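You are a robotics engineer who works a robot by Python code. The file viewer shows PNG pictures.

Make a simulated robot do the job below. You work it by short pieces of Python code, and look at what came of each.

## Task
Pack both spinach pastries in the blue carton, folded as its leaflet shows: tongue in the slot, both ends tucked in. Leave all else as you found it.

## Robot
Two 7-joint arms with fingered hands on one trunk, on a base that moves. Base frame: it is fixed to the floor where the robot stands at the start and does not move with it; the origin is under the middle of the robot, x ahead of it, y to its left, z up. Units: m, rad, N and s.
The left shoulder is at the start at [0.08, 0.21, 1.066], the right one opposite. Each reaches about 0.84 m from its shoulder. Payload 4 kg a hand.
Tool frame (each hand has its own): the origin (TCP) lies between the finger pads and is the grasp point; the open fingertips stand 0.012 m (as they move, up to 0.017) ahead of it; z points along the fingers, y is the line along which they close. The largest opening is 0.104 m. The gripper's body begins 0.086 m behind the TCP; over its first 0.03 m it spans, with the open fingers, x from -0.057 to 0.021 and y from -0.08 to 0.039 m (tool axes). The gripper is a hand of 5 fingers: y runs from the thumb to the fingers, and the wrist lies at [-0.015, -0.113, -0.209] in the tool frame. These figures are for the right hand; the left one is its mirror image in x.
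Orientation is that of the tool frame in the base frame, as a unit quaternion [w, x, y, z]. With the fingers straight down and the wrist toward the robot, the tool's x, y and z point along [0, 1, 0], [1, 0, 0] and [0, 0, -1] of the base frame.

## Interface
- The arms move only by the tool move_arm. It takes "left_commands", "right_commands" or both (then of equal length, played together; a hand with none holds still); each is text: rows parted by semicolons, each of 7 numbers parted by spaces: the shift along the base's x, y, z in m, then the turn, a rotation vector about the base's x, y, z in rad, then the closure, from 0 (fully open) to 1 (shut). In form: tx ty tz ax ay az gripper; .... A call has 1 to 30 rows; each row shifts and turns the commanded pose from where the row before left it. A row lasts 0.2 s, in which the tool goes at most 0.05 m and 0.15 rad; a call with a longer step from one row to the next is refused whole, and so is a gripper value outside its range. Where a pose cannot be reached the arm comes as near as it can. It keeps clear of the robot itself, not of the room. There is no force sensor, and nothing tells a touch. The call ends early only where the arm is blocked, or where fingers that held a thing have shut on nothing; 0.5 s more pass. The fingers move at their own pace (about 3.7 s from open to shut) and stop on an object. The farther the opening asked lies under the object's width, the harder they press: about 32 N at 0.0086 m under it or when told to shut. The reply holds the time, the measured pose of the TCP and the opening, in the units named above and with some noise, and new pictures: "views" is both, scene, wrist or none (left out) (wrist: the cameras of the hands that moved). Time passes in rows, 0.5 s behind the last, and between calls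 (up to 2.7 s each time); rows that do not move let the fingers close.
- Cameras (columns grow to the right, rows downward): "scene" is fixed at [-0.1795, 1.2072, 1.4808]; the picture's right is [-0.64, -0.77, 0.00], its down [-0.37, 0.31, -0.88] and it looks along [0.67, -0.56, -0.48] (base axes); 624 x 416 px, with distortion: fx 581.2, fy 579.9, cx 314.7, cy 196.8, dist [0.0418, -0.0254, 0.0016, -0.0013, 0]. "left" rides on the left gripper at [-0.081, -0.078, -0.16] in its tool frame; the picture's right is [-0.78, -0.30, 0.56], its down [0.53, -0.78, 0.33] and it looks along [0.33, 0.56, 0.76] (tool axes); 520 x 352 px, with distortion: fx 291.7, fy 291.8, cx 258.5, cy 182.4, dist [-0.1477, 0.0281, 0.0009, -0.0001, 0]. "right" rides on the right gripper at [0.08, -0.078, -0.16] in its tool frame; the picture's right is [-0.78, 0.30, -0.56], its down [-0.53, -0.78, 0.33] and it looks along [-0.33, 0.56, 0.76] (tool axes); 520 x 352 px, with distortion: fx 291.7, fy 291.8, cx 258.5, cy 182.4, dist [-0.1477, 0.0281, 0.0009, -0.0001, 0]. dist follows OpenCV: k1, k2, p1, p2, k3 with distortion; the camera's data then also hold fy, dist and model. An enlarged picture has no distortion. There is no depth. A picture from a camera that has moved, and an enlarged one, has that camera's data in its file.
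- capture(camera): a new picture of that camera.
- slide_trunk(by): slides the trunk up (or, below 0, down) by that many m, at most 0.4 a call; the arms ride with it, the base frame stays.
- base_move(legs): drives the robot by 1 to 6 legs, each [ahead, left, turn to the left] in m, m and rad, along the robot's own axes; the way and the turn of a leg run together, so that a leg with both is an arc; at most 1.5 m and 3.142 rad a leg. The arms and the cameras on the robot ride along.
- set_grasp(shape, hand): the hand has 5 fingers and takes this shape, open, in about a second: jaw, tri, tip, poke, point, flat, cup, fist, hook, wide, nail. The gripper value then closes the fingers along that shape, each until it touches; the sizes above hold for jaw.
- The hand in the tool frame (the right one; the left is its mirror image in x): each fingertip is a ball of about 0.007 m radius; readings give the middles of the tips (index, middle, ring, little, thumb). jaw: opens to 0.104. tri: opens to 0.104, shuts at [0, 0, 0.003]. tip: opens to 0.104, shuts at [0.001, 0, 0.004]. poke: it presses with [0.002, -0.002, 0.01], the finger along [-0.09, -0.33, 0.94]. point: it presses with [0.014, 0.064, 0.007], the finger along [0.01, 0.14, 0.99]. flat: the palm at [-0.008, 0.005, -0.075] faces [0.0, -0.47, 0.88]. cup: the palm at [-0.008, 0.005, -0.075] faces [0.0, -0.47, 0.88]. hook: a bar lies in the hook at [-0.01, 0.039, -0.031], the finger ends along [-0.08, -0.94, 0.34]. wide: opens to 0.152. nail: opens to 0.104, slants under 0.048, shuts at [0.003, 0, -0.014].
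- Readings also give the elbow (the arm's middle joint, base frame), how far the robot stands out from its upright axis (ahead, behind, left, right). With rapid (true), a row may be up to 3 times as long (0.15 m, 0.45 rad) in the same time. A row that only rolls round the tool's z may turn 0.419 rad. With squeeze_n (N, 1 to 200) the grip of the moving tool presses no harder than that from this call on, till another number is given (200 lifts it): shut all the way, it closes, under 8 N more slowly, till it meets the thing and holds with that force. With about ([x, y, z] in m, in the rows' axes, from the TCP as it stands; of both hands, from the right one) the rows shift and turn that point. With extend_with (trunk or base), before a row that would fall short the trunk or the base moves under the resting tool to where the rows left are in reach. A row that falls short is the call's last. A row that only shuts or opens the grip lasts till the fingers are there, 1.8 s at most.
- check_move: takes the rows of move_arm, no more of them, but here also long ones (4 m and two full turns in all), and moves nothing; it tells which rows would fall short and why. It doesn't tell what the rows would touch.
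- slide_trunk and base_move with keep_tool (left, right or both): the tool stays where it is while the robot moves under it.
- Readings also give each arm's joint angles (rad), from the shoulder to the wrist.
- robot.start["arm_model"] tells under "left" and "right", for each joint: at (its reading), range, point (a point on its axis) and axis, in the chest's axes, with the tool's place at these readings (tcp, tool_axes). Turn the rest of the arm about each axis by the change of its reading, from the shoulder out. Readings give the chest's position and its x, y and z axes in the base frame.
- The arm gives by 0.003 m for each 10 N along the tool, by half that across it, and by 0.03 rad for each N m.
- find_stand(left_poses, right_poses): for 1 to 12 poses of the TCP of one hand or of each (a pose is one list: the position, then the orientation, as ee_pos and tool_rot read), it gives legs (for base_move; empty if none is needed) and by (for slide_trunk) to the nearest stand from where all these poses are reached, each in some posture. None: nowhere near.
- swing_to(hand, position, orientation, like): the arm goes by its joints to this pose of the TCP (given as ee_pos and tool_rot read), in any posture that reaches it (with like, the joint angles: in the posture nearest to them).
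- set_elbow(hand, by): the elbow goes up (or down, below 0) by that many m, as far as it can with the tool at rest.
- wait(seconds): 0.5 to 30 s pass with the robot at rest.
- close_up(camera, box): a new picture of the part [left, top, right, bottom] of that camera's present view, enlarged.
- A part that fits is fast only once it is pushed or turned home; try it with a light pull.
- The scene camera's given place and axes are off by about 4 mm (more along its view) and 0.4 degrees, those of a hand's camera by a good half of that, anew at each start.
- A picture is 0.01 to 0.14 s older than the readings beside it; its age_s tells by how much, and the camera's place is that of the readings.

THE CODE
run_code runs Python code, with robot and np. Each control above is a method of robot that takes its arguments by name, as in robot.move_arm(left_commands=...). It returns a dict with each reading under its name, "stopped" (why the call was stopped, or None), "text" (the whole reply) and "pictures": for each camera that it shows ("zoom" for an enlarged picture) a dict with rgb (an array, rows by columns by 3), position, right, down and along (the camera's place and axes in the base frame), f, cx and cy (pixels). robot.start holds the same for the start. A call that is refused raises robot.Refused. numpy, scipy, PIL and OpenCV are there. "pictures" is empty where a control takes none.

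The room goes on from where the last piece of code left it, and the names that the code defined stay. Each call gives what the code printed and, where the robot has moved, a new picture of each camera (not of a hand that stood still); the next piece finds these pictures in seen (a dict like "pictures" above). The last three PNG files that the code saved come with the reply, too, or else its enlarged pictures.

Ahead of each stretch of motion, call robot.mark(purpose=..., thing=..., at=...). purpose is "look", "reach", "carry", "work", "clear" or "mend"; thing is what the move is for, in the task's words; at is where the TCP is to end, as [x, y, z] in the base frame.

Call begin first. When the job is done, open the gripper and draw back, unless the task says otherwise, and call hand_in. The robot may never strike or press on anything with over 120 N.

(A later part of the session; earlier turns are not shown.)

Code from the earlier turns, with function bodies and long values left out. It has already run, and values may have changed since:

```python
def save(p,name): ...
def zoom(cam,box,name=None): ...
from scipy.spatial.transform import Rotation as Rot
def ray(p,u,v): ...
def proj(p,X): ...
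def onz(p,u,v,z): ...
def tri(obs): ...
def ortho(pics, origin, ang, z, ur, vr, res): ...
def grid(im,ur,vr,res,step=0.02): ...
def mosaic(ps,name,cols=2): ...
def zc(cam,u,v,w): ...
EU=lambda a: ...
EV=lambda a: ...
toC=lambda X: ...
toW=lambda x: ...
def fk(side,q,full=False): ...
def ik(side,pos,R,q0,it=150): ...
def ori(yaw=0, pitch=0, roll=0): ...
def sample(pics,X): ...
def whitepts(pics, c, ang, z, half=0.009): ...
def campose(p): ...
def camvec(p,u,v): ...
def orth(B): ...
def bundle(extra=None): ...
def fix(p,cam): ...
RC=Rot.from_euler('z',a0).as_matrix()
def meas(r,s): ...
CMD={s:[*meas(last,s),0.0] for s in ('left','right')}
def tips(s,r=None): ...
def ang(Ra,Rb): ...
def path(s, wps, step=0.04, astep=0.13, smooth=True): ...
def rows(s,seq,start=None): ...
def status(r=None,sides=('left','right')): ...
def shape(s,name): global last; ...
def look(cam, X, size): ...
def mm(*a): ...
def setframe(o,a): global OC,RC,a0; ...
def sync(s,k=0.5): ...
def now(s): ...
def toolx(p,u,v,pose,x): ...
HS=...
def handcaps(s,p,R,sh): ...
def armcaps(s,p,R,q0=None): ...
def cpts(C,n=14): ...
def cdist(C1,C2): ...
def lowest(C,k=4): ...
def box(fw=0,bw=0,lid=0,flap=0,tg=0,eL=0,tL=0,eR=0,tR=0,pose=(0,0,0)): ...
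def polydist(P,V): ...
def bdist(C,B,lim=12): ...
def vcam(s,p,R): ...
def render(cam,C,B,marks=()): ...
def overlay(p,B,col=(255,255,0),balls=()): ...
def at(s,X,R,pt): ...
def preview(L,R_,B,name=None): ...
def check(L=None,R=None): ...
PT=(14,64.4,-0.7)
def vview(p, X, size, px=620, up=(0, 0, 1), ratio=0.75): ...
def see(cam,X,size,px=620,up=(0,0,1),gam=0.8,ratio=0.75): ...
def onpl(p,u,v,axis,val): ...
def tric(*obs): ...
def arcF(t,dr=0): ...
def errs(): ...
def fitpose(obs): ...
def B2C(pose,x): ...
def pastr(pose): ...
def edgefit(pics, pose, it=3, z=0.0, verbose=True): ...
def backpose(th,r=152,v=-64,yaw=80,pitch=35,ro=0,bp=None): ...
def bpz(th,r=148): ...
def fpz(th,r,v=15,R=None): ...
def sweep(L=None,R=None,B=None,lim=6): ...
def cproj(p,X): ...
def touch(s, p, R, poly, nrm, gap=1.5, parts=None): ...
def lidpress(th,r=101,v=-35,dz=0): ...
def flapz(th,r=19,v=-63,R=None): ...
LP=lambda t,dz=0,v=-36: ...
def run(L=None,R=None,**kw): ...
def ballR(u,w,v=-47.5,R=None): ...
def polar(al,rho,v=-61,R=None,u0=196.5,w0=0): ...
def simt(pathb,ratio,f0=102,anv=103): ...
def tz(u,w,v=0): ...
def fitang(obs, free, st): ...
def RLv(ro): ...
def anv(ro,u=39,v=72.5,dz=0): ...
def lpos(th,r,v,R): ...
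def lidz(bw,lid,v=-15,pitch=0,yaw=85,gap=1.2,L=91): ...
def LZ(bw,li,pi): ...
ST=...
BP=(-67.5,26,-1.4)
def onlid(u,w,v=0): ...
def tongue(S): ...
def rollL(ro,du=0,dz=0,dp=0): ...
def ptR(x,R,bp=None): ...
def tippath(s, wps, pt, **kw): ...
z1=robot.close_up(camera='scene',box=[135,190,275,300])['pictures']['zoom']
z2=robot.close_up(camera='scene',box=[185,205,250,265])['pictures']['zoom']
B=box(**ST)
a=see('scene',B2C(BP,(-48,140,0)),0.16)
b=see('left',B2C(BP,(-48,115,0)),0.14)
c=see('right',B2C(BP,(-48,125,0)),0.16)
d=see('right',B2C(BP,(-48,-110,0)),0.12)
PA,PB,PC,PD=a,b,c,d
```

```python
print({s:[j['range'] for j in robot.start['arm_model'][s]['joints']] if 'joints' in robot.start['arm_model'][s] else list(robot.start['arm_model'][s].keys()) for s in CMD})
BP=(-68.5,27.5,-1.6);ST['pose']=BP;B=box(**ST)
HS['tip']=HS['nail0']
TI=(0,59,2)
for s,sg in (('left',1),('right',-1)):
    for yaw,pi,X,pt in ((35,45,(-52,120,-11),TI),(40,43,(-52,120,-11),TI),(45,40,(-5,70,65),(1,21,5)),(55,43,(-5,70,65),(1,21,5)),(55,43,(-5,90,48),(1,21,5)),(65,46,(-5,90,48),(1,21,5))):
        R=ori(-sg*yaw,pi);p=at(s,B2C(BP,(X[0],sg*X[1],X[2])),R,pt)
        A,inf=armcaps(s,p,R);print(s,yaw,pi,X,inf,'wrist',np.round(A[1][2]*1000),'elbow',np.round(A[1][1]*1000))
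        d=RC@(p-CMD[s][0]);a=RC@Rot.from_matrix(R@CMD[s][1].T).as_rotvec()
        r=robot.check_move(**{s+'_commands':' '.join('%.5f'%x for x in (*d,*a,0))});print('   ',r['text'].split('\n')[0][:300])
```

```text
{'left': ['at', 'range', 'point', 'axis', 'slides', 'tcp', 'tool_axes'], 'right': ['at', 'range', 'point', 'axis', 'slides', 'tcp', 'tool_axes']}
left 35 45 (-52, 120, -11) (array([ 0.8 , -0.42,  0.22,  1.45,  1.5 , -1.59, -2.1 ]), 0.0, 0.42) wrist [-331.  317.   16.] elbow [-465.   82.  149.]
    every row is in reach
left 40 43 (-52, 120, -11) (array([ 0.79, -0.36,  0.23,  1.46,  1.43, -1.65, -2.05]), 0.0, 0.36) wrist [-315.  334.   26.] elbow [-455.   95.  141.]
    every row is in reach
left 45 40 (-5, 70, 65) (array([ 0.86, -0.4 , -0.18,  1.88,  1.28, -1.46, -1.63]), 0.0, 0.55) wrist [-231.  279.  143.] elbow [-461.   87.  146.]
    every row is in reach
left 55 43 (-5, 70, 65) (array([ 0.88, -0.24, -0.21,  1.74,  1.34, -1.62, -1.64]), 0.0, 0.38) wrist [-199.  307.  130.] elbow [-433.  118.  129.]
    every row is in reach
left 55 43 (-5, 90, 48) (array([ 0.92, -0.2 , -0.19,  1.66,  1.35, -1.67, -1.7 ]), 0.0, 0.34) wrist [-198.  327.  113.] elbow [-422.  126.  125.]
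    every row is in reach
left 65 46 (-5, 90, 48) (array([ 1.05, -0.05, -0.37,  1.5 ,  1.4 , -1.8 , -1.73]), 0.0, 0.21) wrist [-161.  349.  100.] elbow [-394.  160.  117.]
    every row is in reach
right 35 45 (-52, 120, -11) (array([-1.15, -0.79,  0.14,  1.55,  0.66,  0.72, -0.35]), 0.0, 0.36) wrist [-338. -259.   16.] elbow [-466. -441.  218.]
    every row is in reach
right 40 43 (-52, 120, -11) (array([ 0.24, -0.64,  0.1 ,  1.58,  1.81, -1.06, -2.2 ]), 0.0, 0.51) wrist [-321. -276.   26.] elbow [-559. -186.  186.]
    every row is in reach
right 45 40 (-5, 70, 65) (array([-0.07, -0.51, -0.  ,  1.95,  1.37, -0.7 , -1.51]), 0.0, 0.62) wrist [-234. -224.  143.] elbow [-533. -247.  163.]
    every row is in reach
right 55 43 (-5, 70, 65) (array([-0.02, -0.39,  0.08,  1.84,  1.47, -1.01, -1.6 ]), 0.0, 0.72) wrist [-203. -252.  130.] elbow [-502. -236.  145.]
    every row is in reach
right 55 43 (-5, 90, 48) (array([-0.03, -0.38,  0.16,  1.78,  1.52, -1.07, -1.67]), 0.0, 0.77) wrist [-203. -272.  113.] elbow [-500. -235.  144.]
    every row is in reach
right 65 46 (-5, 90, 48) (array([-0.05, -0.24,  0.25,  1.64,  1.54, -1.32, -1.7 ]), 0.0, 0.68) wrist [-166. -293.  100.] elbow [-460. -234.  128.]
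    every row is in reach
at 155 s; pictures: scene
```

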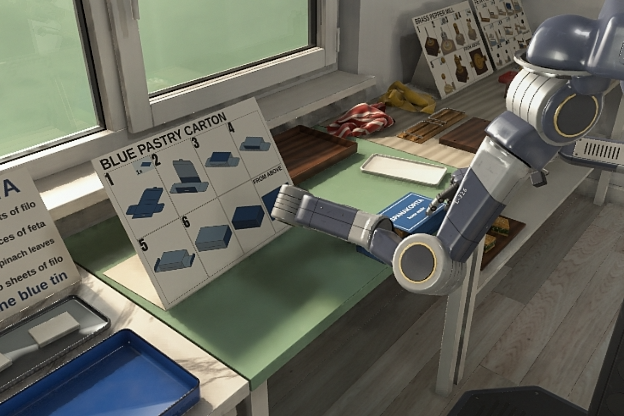

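```python
def ctip(s,pt): return CMD[s][0]+CMD[s][1]@(np.array(pt)*np.array([-1 if s=='left' else 1,1,1])/1000)
t0=ctip('left',PT);print(t0*1000)
RE1=ori(-38,44)
sL=tippath('left',[(t0+mm(-0.5,0.5,8),None,0,2),(t0+mm(-14,3,10.5),None,0,1),(t0+mm(-76,5,10.5),None,0,4),(t0+mm(-89,5,10.5),None,0,4),(t0+mm(-89,5,10.5),None,0,1),(t0+mm(-85,12,12),None,0,2),(t0+mm(-86,32,22),ori(-85,18),0,2),(mm(-137,152,20),RE1,0,7)],PT)
RH=ori(38,16)
sR=tippath('right',[(mm(-112,26,61),None,0,2),(mm(-59,26,61),RH,0,6)],PT)
Bq=dict(box(**ST),**pastr((BP[0]+15,BP[1],BP[2])))
sweep(sL,sR,Bq);print(check(sL,sR),len(sL))
print(onpl(PB,742-620,80,2,2),onpl(PB,748-620,70,2,2))
```

```text
[-24.4019  97.5584  -0.1965]
0 {'base': (-3.0, 'l_idx2'), 'bw': (-3.6, 'l_idx1'), 'lid': (0.5, 'l_idx0'), 'eL': (2.1, 'l_idx2')} (-3.0, 'l_idx2')
1 {'base': (0.5, 'l_idx2'), 'bw': (-3.2, 'l_idx1'), 'lid': (-0.1, 'l_idx1'), 'eL': (3.8, 'l_idx2')} (0.5, 'l_idx2')
2 {'base': (3.0, 'l_idx2'), 'lid': (0.7, 'l_idx1'), 'eL': (4.5, 'l_idx2')}
3 {'base': (3.0, 'l_idx2'), 'lid': (1.0, 'l_idx1'), 'eL': (4.4, 'l_idx2')}
4 {'base': (3.0, 'l_idx2'), 'lid': (1.1, 'l_idx1'), 'eL': (4.3, 'l_idx2')}
5 {'base': (3.0, 'l_idx2'), 'lid': (1.1, 'l_idx1'), 'eL': (4.3, 'l_idx2')}
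6 {'base': (3.0, 'l_idx2'), 'lid': (0.9, 'l_idx1'), 'eL': (4.4, 'l_idx2')}
7 {'base': (3.0, 'l_idx2'), 'fw': (3.5, 'l_idx2'), 'lid': (0.8, 'l_idx1'), 'eL': (4.5, 'l_idx2')}
8 {'base': (3.0, 'l_idx2'), 'fw': (-0.6, 'l_idx2'), 'lid': (0.7, 'l_idx1'), 'eL': (4.5, 'l_idx2')}
9 {'base': (3.0, 'l_idx2'), 'fw': (-3.4, 'l_idx2'), 'lid': (0.6, 'l_idx1'), 'flap': (5.7, 'l_idx1'), 'eL': (4.6, 'l_idx2')}
10 {'base': (3.0, 'l_idx2'), 'fw': (-4.4, 'l_idx2'), 'lid': (0.6, 'l_idx1'), 'flap': (4.9, 'l_idx1'), 'eL': (4.6, 'l_idx2')}
11 {'base': (3.0, 'l_idx2'), 'fw': (-4.4, 'l_idx2'), 'lid': (0.6, 'l_idx1'), 'flap': (4.9, 'l_idx1'), 'eL': (4.6, 'l_idx2')}
12 {'base': (3.4, 'l_idx2'), 'fw': (-2.5, 'l_idx2'), 'lid': (2.5, 'l_idx1'), 'eL': (4.0, 'l_idx2')}
13 {'base': (4.6, 'l_idx2'), 'fw': (-0.5, 'l_idx2'), 'eL': (4.5, 'l_idx2')}
14 {'fw': (5.6, 'l_idx2')}
17 ('left', (array([ 1.79,  0.91, -2.05,  1.55,  2.05, -1.07, -1.8 ]), 0.0, 0.08))
18 ('left', (array([ 1.87,  0.95, -2.17,  1.57,  2.21, -0.96, -1.91]), 0.0001, 0.0))
19 ('left', (array([ 1.87,  1.05, -2.33,  1.57,  2.51, -0.83, -2.14]), 0.0028, 0.0))
20 ('left', (array([ 1.87,  1.1 , -2.47,  1.58,  2.83, -0.76, -2.4 ]), 0.0054, 0.0))
21 ('left', (array([ 1.87,  1.07, -2.54,  1.57,  2.86, -0.78, -2.52]), 0.0582, 0.0))
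22 ('left', (array([ 1.87,  1.02, -2.57,  1.55,  2.86, -0.82, -2.62]), 0.1092, 0.0))
23 ('left', (array([ 1.87,  0.97, -2.57,  1.52,  2.86, -0.86, -2.73]), 0.1575, 0.0))
min LR (74.4, 'l_idx1', 'r_idx2', 5) end q {'left': array([ 1.87,  0.97, -2.57,  1.52,  2.86, -0.86, -2.73]), 'right': array([-0.36, -0.33, -0.17,  2.08,  0.11, -0.85, -0.21])}
every row is in reach
True 24
[-77.5  71.5   2. ] [-79.6  66.8   2. ]
at 155 s; pictures: scene
```

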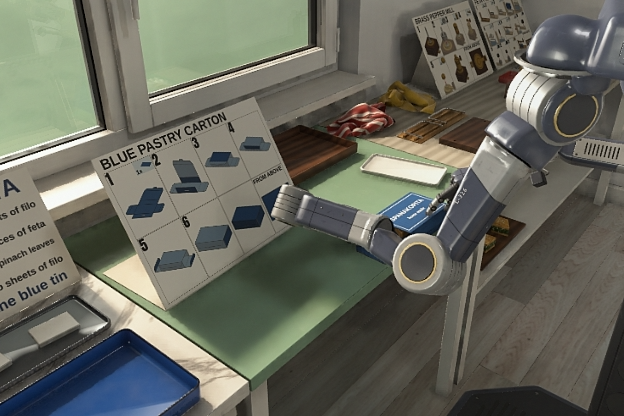

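```python
sL=tippath('left',[(t0+mm(-0.5,1,8),None,0,2),(t0+mm(-14,4.5,10.5),None,0,1),(t0+mm(-76,7,10.5),None,0,4),(t0+mm(-89,7,10.5),None,0,4),(t0+mm(-89,7,10.5),None,0,1),(t0+mm(-85,14,12),None,0,2),(t0+mm(-86,34,22),ori(-85,18),0,2),(mm(-137,152,20),RE1,0,7)],PT)
ext=sL+[(at('left',mm(-130,152,0),RE1,TI),RE1,0),(at('left',mm(-120,152,-12),RE1,TI),RE1,0)]
assert check(ext,sR)
robot.mark(purpose='reach',thing="left end of the blue carton",at=toW(sL[-1][0]).tolist())
run(sL,sR);errs()
Xc=B2C(BP,(0,30,22))
a=see('scene',Xc,0.30);b=see('left',Xc,0.28);c=see('right',Xc,0.28)
mosaic([a,b,c],'a.png',2)
```

```text
every row is in reach
t 160.7 stopped None
left pos [-165.   189.9  -23.4] err [-0.5 -1.4  1.9] rot [ 0.     0.001 -0.001] w 0.0001 q [1.585, -0.377, -0.136, 1.555, 1.14, -1.988, -2.084]
  tool tips [[-14.0, 63.5, -0.2], [9.3, -7.1, -57.1], [24.8, -10.6, -62.7], [37.6, -9.3, -66.6], [-17.5, 31.1, -27.2]]
  tips [[-137.7, 150.8, 20.8], [-194.5, 224.8, 12.8], [-190.0, 240.9, 14.4], [-183.5, 252.1, 18.1], [-173.0, 173.9, 17.8]]
right pos [-99.5 -23.8  42.2] err [-0.5 -0.7 -0.3] rot [-0.    -0.004 -0.001] w 0.0961 q [0.49, -0.517, -0.717, 2.086, 0.218, -0.899, -0.709]
  tool tips [[12.6, 63.1, -0.8], [-10.2, -6.4, -57.7], [-25.3, -10.1, -62.8], [-36.5, -10.1, -67.6], [18.4, 30.9, -26.5]]
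  tips [[-59.7, 23.3, 60.5], [-110.8, -45.4, 95.9], [-105.5, -60.3, 99.8], [-99.6, -70.0, 104.4], [-93.3, 4.5, 76.2]]
errL [-1.8327 -3.8282  1.7085] errR [ 0.7999  0.4379 -0.7186]
at 161 s; pictures: scene, right, left, a.png
```

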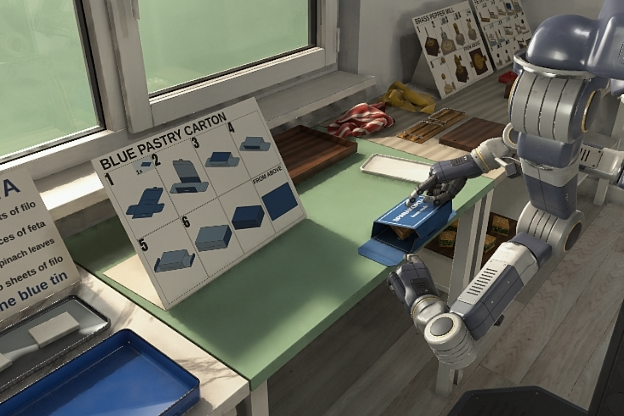

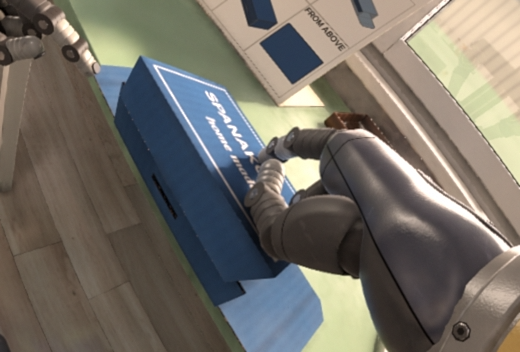

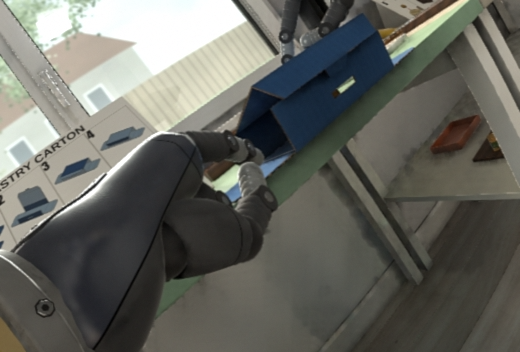

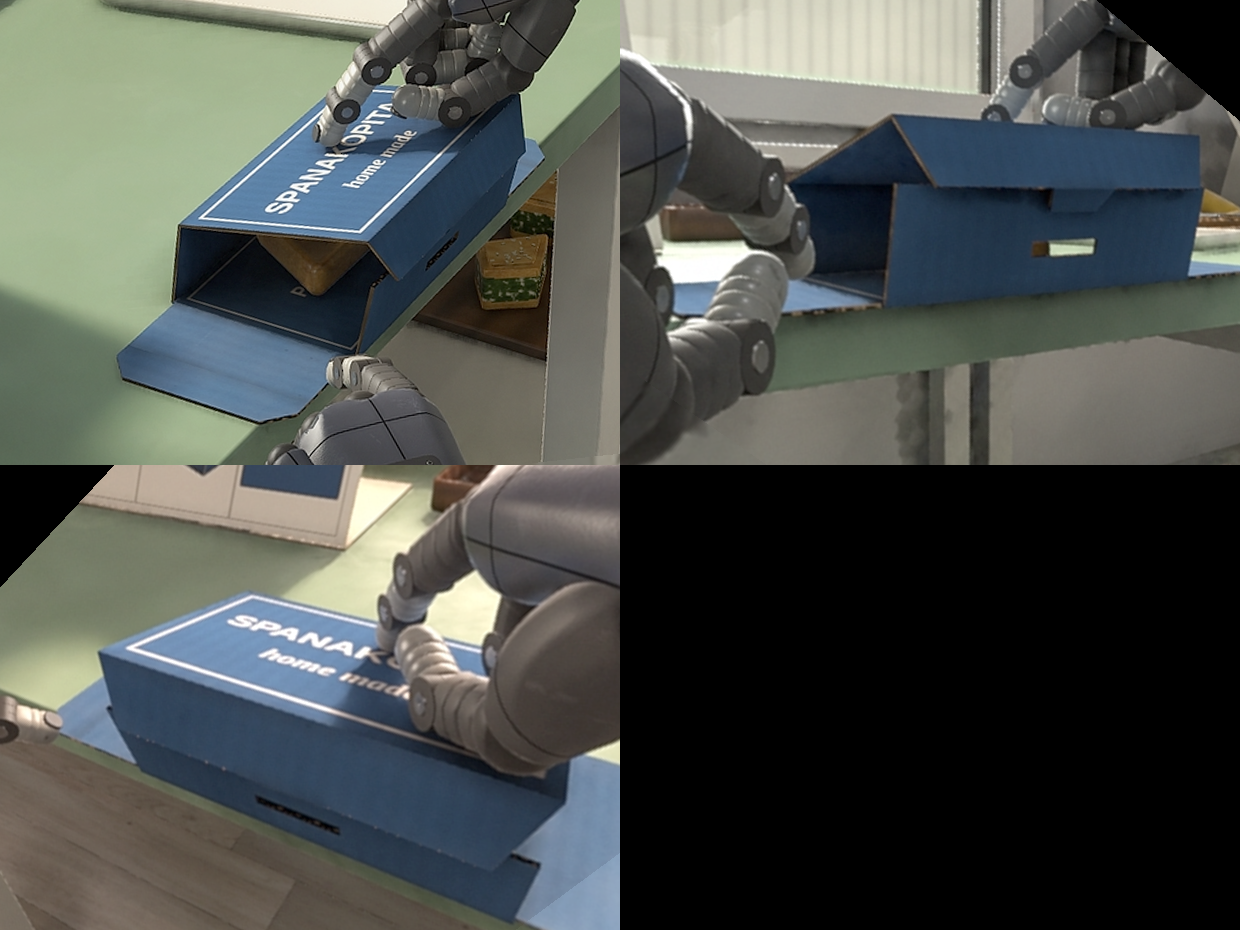

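```python
Xc=mm(-110,90,35)
PA=see('scene',mm(-85,105,25),0.16);PB=see('left',mm(-125,100,30),0.11,gam=0.6);PC=see('left',mm(-128,27,32),0.07,gam=0.6);PD=see('right',mm(-128,-45,30),0.11)
PE=see('right',mm(-128,100,35),0.11);PF=see('left',mm(-128,-45,30),0.11,gam=0.6)
mosaic([PA,PB,PC,PD],'a.png',2);mosaic([PE,PF],'b.png',2)
```

```text
at 161 s; pictures: a.png, b.png
```

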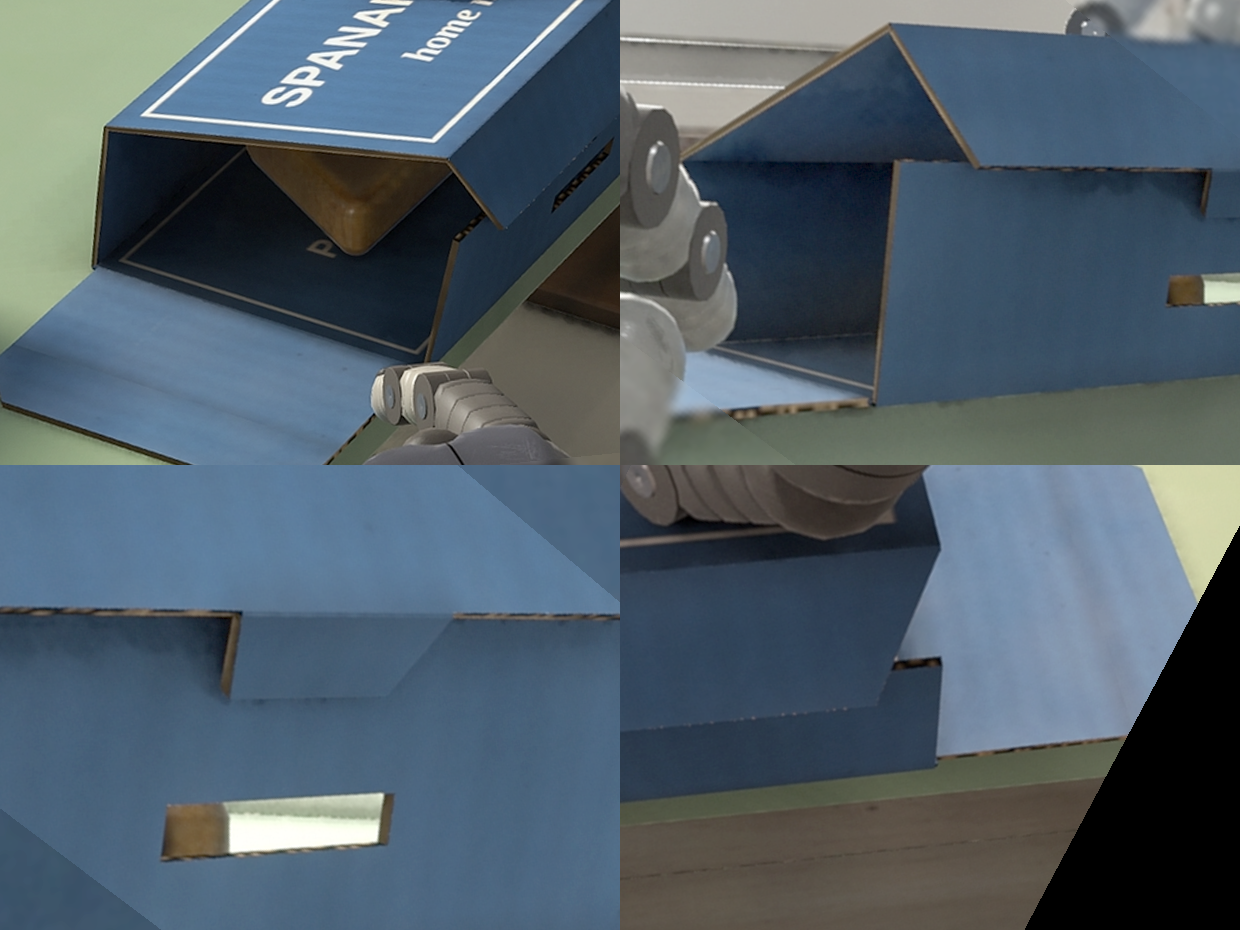

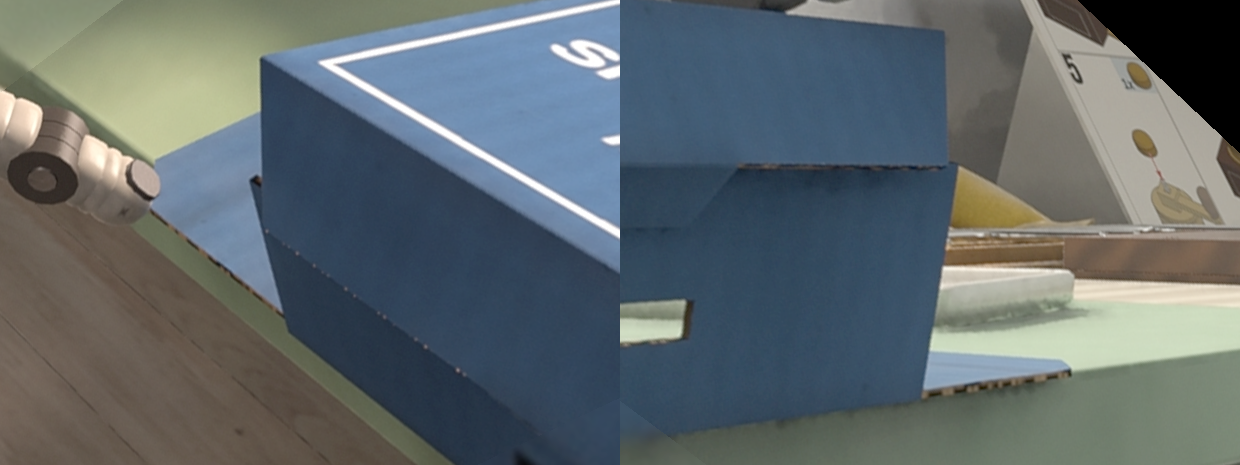

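```python
obs=[(PA,'bw',3,97,266),(PA,'bw',2,108,132),(PA,'lid',2,447,163),(PA,'flap',2,497,229),(PA,'fw',2,454,240),(PA,'fw',3,426,360),(PA,'tL',3,2,402),
(PB,'lid',2,888-620,32),(PB,'flap',2,973-620,168),(PB,'fw',2,893-620,161),(PB,'fw',3,873-620,399),
(PC,'tg',3,232,614-465),(PC,'tg',2,222,692-465),
(PD,'fw',1,942-620,658-465),(PD,'fw',0,937-620,761-465),(PE,'fw',2,258,176),(PF,'tR',1,1071-620,369)]
S0_=dict(ST,fw=80,lid=80,flap=70,tg=60)
ST=fitang(obs,['pu','pv','pa','fw','bw','lid','flap','tg'],S0_);BP=ST['pose'];tongue(ST)
B=box(**ST)
mosaic([overlay(x,B,balls=[tips('right')[0]]) for x in (PA,PB,PC,PD)],'a.png',2)
```

```text
{'pu': -72.8, 'pv': 32.5, 'pa': 0.5, 'fw': 78.8, 'bw': 97.0, 'lid': 71.9, 'flap': 79.6, 'tg': 61.2} res mm [-0.2 -0.7  0.7 -2.5  0.8 -1.3  1.9 -0.5  0.8 -1.4 -0.2  1.8  0.5 -0.1 -1.2 -0.4 -0.2  0.7 -0.7 -0.5 -1.3  1.1 -0.2  0.5 -1.   0.8  1.1 -0.2  0.4
  0.5 -0.8 -0.2 -1.   1.2]
flap crease [-55.6 -79.7  64.7] tip along wall 33.1 inside by -2.1
at 161 s; pictures: a.png
```

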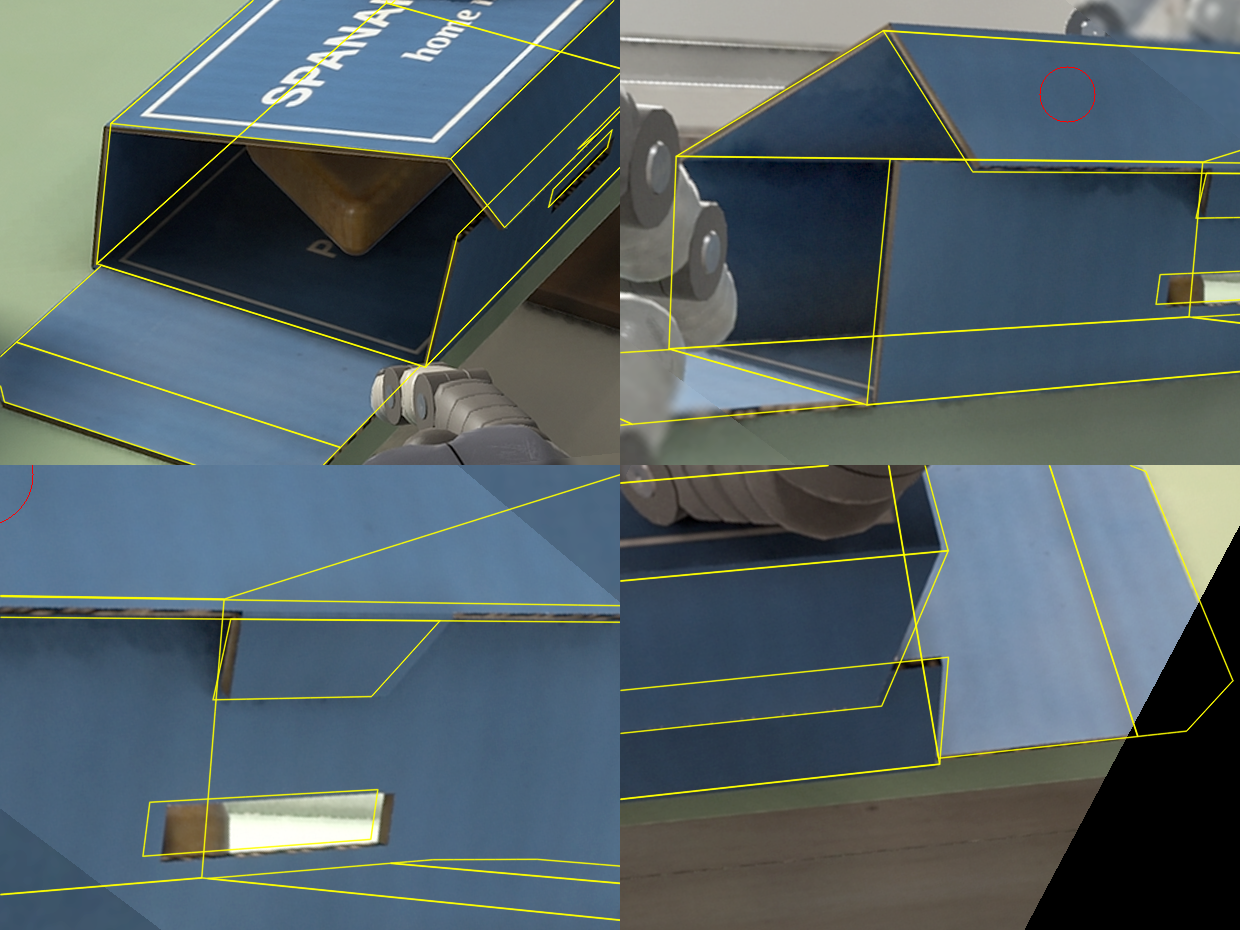

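```python
S1=dict(ST,lid=175.3-ST['bw']);tongue(S1)
tR=ctip('right',PT)
sR=tippath('right',[(tR+mm(-19,10,-2.0),None,0,7)],PT)
LOFF=mm(1.3,2.6,-1.5)
XL=B2C(BP,(-78,34,36))+LOFF
sL=tippath('left',[(mm(-154,120,32),None,0,3),(XL,RE1,0,4)],PT)
sweep(sL,sR,lambda i: box(**(ST if i<3 else S1)),lim=8)
assert check(sL,sR)
robot.mark(purpose='mend',thing="tongue of the blue carton",at=toW(sL[-1][0]).tolist())
run(sL,sR);errs()
def flapviews():
    global PA,PB,PC,PD
    PA=see('scene',mm(-85,105,25),0.16);PB=see('left',mm(-128,30,26),0.07,gam=0.6);PC=see('scene',mm(-128,50,25),0.09,gam=0.6);PD=see('right',mm(-128,-45,30),0.11)
    mosaic([PA,PB,PC,PD],'a.png',2)
flapviews()
```

```text
flap crease [-57.2 -79.7  53.5] tip along wall 21.6 inside by -2.2
0 {'lid': (0.4, 'r_th1'), 'flap': (4.7, 'r_th1')}
1 {'lid': (-0.4, 'r_th1'), 'flap': (3.2, 'r_th1')}
2 {'lid': (-1.2, 'r_th1'), 'flap': (1.8, 'r_th1')}
3 {'lid': (4.0, 'r_idx2')}
4 {'lid': (3.5, 'r_idx2')}
5 {'lid': (3.0, 'r_idx2')}
6 {'flap': (6.6, 'l_idx2')} {'lid': (2.5, 'r_idx2'), 'flap': (7.0, 'r_th1')}
min LR (60.8, 'l_idx2', 'r_th2', 6) end q {'left': array([ 0.46, -0.69,  0.2 ,  1.71,  1.69, -1.31, -2.09]), 'right': array([ 0.02, -0.43, -0.5 ,  2.1 ,  0.07, -0.82, -0.35])}
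every row is in reach
t 162.6 stopped None
left pos [-178.4  106.3   -9.1] err [-1.1 -1.3  1.7] rot [ 0.     0.001 -0.001] w 0.0001 q [1.157, -0.66, 0.03, 1.728, 1.311, -1.74, -2.121]
  tool tips [[-14.0, 63.5, -0.2], [9.3, -7.1, -57.1], [24.8, -10.6, -62.7], [37.6, -9.3, -66.6], [-17.5, 31.1, -27.2]]
  tips [[-151.1, 67.2, 35.1], [-207.9, 141.2, 27.1], [-203.4, 157.4, 28.7], [-196.9, 168.5, 32.4], [-186.4, 90.4, 32.1]]
right pos [-118.8  -12.2   40.3] err [-0.8  0.9 -0.2] rot [ 0.001 -0.005 -0.001] w 0.0 q [0.426, -0.585, -0.707, 2.101, 0.164, -0.834, -0.684]
  tool tips [[13.9, 62.8, -0.7], [-10.2, -6.4, -57.7], [-25.3, -10.1, -62.8], [-36.5, -10.1, -67.6], [18.4, 30.9, -26.5]]
  tips [[-80.0, 35.8, 58.6], [-130.2, -33.8, 94.0], [-124.8, -48.8, 97.8], [-119.0, -58.5, 102.5], [-112.6, 16.1, 74.4]]
errL [-2.2999 -4.9684  1.9198] errR [-0.141   0.8571 -0.9636]
at 163 s; pictures: scene, right, left, a.png
```

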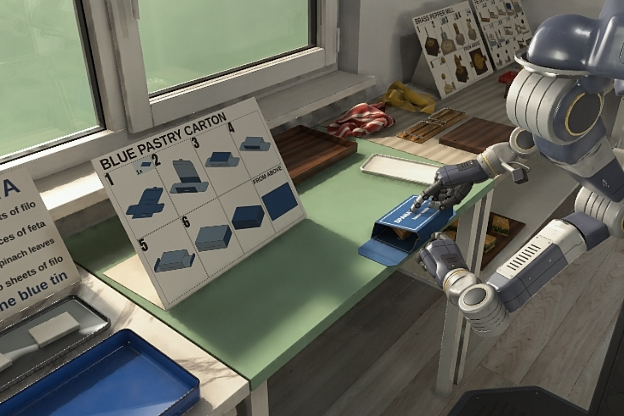

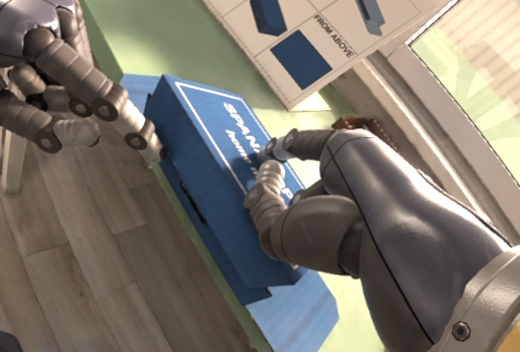

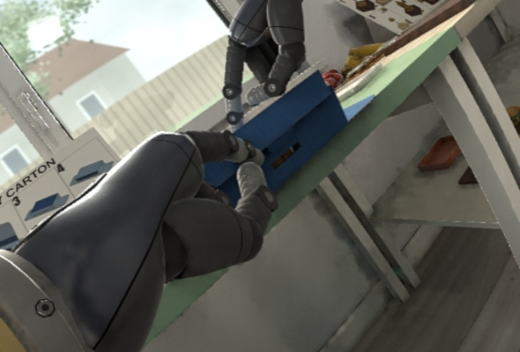

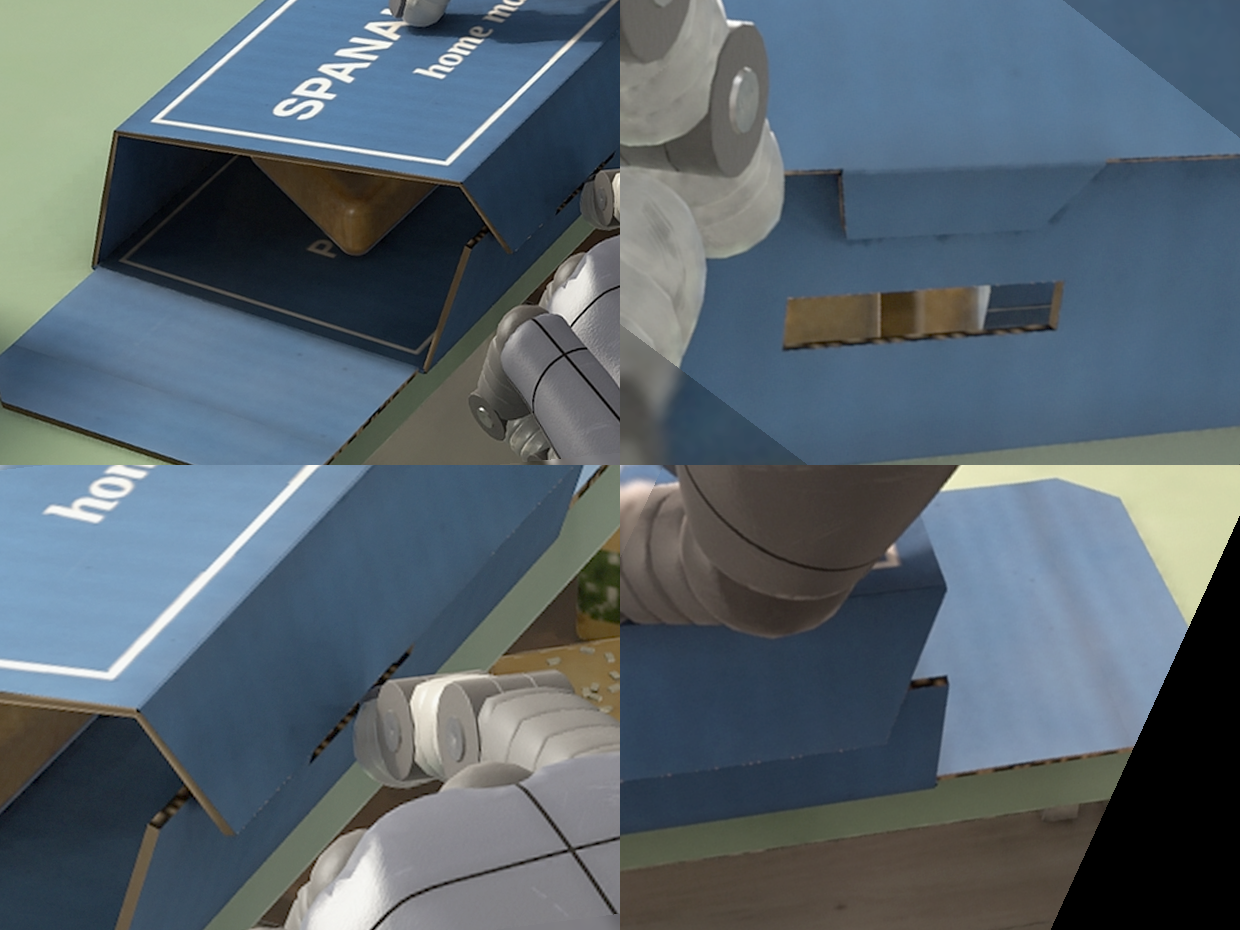

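```python
obs=[(PA,'bw',3,97,266),(PA,'bw',2,119,136),(PA,'lid',2,461,185),(PA,'flap',2,509,253),(PA,'fw',2,465,247),(PA,'fw',3,422,370),(PA,'tL',3,2,402),
(PB,'tg',3,838-620,171),(PB,'tg',2,843-620,231),(PB,'tg',0,1104-620,158),
(PD,'fw',1,947-620,677-465),(PD,'fw',0,937-620,780-465),(PD,'flap',1,889-620,742-465),(PD,'lid',1,945-620,590-465)]
ST=fitang(obs,['pu','pv','pa','fw','bw','lid','flap','tg'],ST);BP=ST['pose'];tongue(ST)
B=box(**ST)
mosaic([overlay(x,B,balls=[tips('right')[0],tips('left')[0]]) for x in (PA,PB,PC,PD)],'a.png',2)
```

```text
{'pu': -73.1, 'pv': 33.1, 'pa': 0.2, 'fw': 73.5, 'bw': 101.5, 'lid': 70.3, 'flap': 77.7, 'tg': 66.0} res mm [-0.5 -0.6  0.5 -1.9  0.5 -0.3  1.7 -0.1  0.9 -0.9  0.2 -0.4 -0.2 -0.1 -1.1 -0.2 -1.3  0.5 -1.2  0.1  0.2 -0.4 -0.6  0.1 -0.7  0.4  0.4 -0.4]
flap crease [-60.1 -79.7  59. ] tip along wall 29.2 inside by -3.5
at 163 s; pictures: a.png
```

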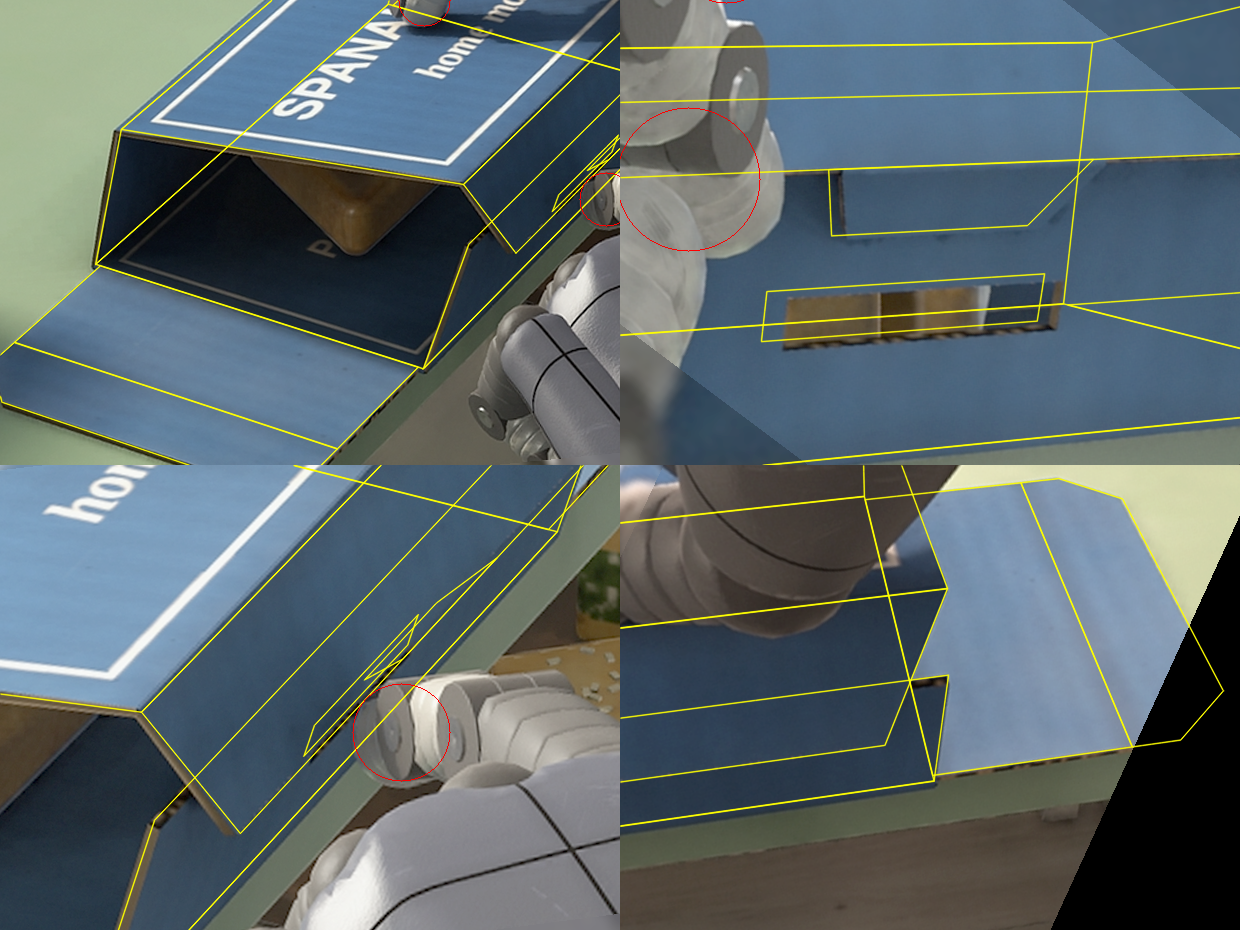

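```python
tR=ctip('right',PT);tL=ctip('left',PT)
sR=tippath('right',[(tR+mm(3,0,-3.9),None,0,5)],PT)
sL=tippath('left',[(tL+mm(8,0,-4),None,0,5)],PT)
run(sL,sR);errs();flapviews()
```

```text
t 164.6 stopped None
left pos [-169.6  104.8  -14.5] err [-0.4 -2.8  0.3] rot [ 0.     0.001 -0.001] w 0.0959 q [1.161, -0.641, -0.005, 1.702, 1.306, -1.71, -2.119]
  tool tips [[-14.0, 63.5, -0.2], [9.3, -7.1, -57.1], [24.8, -10.6, -62.7], [37.6, -9.3, -66.6], [-17.5, 31.1, -27.2]]
  tips [[-142.3, 65.7, 29.7], [-199.1, 139.7, 21.7], [-194.6, 155.8, 23.3], [-188.1, 167.0, 27.0], [-177.6, 88.8, 26.7]]
right pos [-115.7  -13.9   36.7] err [-0.7 -0.8  0.1] rot [ 0.001 -0.005 -0.001] w 0.0 q [0.426, -0.574, -0.7, 2.086, 0.176, -0.829, -0.689]
  tool tips [[14.4, 62.0, 0.6], [-10.2, -6.4, -57.7], [-25.3, -10.1, -62.8], [-36.5, -10.1, -67.6], [18.4, 30.9, -26.5]]
  tips [[-77.5, 34.2, 53.5], [-127.0, -35.5, 90.4], [-121.7, -50.5, 94.2], [-115.9, -60.2, 98.9], [-109.5, 14.4, 70.8]]
errL [-1.8191 -3.4223  1.1029] errR [ 0.0374  0.9538 -0.9688]
at 165 s; pictures: scene, right, left, a.png
```

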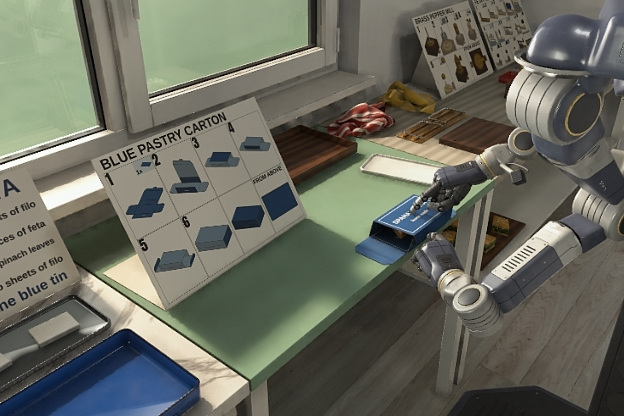

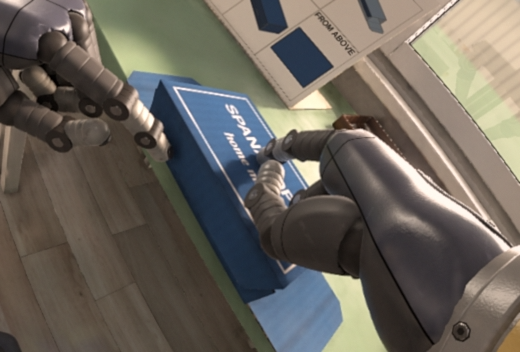

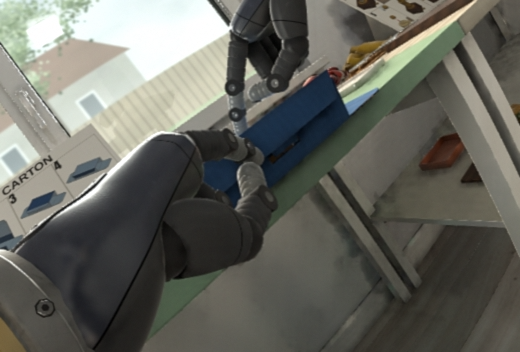

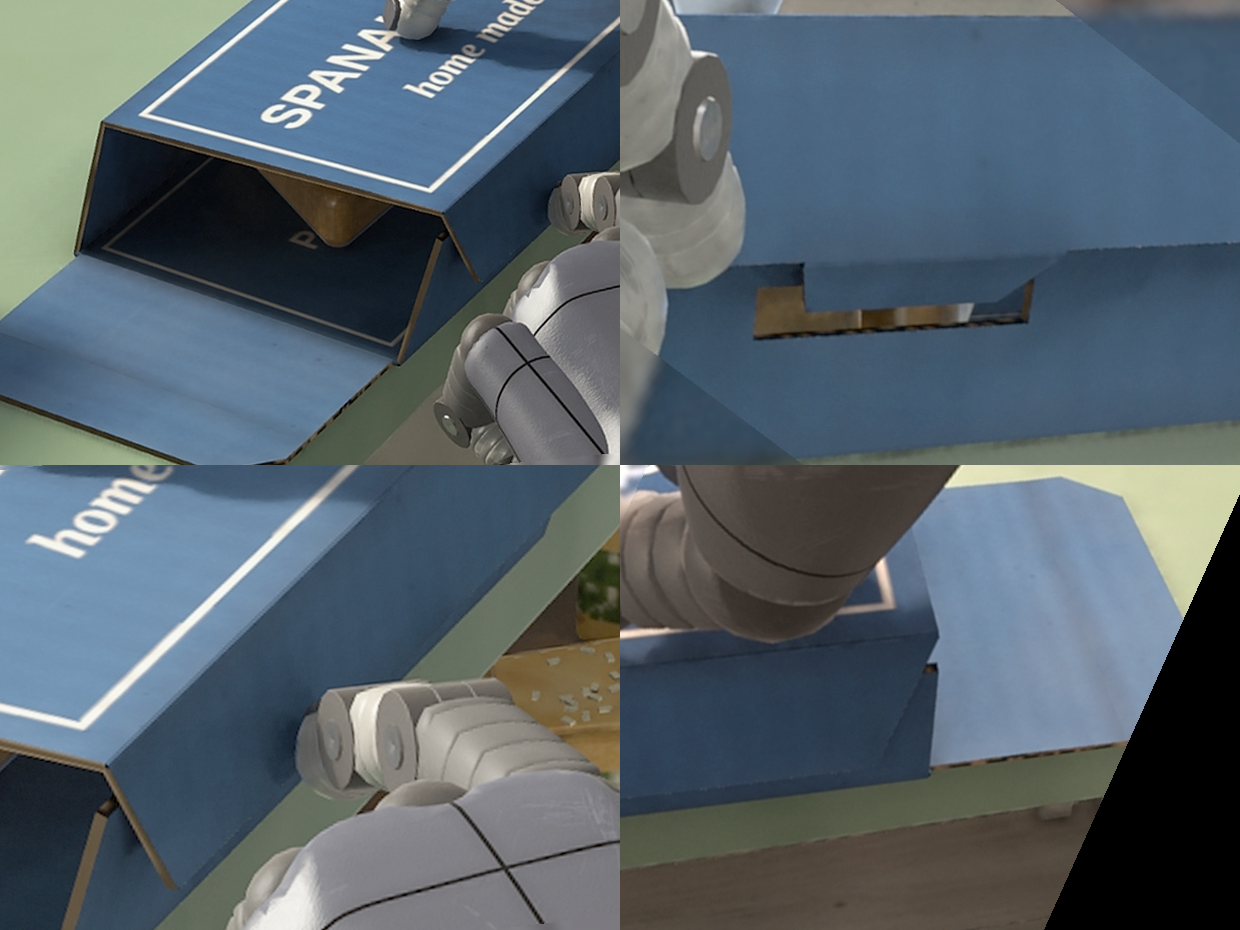

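```python
obs=[(PA,'bw',3,80,254),(PA,'bw',2,105,127),(PA,'lid',2,441,217),(PA,'flap',2,475,282),(PA,'fw',2,434,237),(PA,'fw',3,396,362),(PA,'tL',4,288,456),
(PB,'tg',3,802-620,262),(PB,'tg',0,1068-620,251),
(PD,'fw',1,937-620,665-465),(PD,'fw',0,931-620,770-465),(PD,'lid',1,937-620,637-465),(PD,'tR',1,1128-620,740-465)]
ST=fitang(obs,['pu','pv','pa','fw','bw','lid','flap'],ST);BP=ST['pose'];tongue(ST)
B=box(**ST)
mosaic([overlay(x,B,balls=[tips('right')[0],tips('left')[0]]) for x in (PA,PB,PC,PD)],'a.png',2)
```

```text
{'pu': -85.9, 'pv': 37.2, 'pa': 5.7, 'fw': 105.0, 'bw': 76.0, 'lid': 102.3, 'flap': 87.9} res mm [ 17.7  12.7  -0.4   5.7   6.9   2.2   3.8   1.8   5.9   0.6  26.1   7.1 -57.1 -12.6  -1.9   2.5  -5.2   1.8  -2.5 -11.1   1.5   5.   -1.9  -9.1
  11.9  -0.5]
flap crease [-41.  -79.7  47.1] tip along wall 20.0 inside by 12.0
at 165 s; pictures: a.png
```

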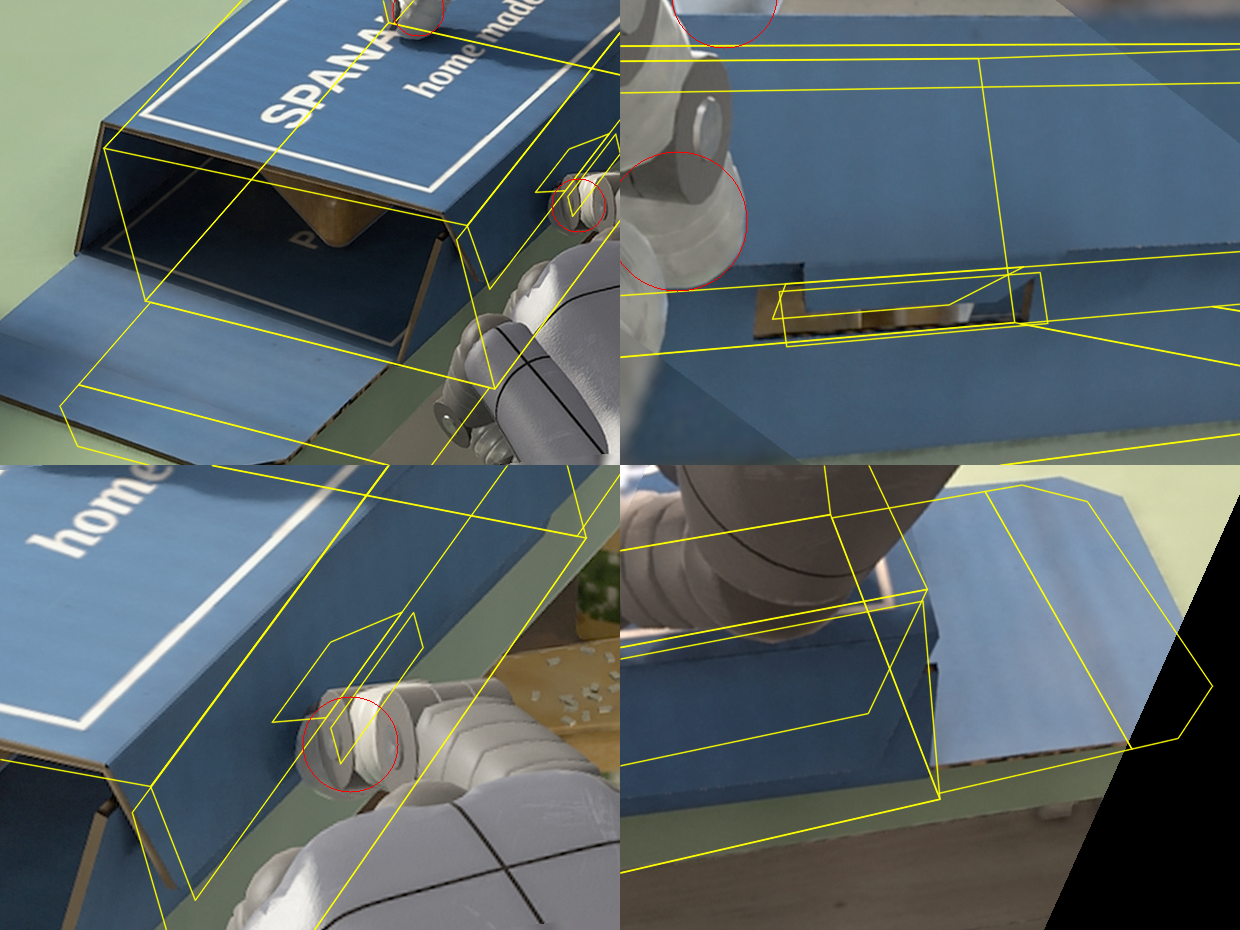

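```python
obs=[o for o in obs if o[1]!='tL']
ST=fitang(obs,['pu','pv','pa','fw','bw','lid','flap'],ST);BP=ST['pose'];tongue(ST)
B=box(**ST)
mosaic([overlay(x,B,balls=[tips('right')[0],tips('left')[0]]) for x in (PA,PB,PC,PD)],'a.png',2)
```

```text
{'pu': -68.0, 'pv': 34.3, 'pa': -1.3, 'fw': 74.3, 'bw': 104.6, 'lid': 72.3, 'flap': 81.6} res mm [-2.   0.6  0.  -0.2  0.6 -0.1  2.2  0.7  0.6  0.8 -0.5  0.8 -2.1  0.  -2.4 -0.2 -1.6 -0.7 -2.2  0.2 -1.4 -0.4  8.9 -1.3]
flap crease [-63.3 -79.7  49.7] tip along wall 19.9 inside by -4.6
at 165 s; pictures: a.png
```

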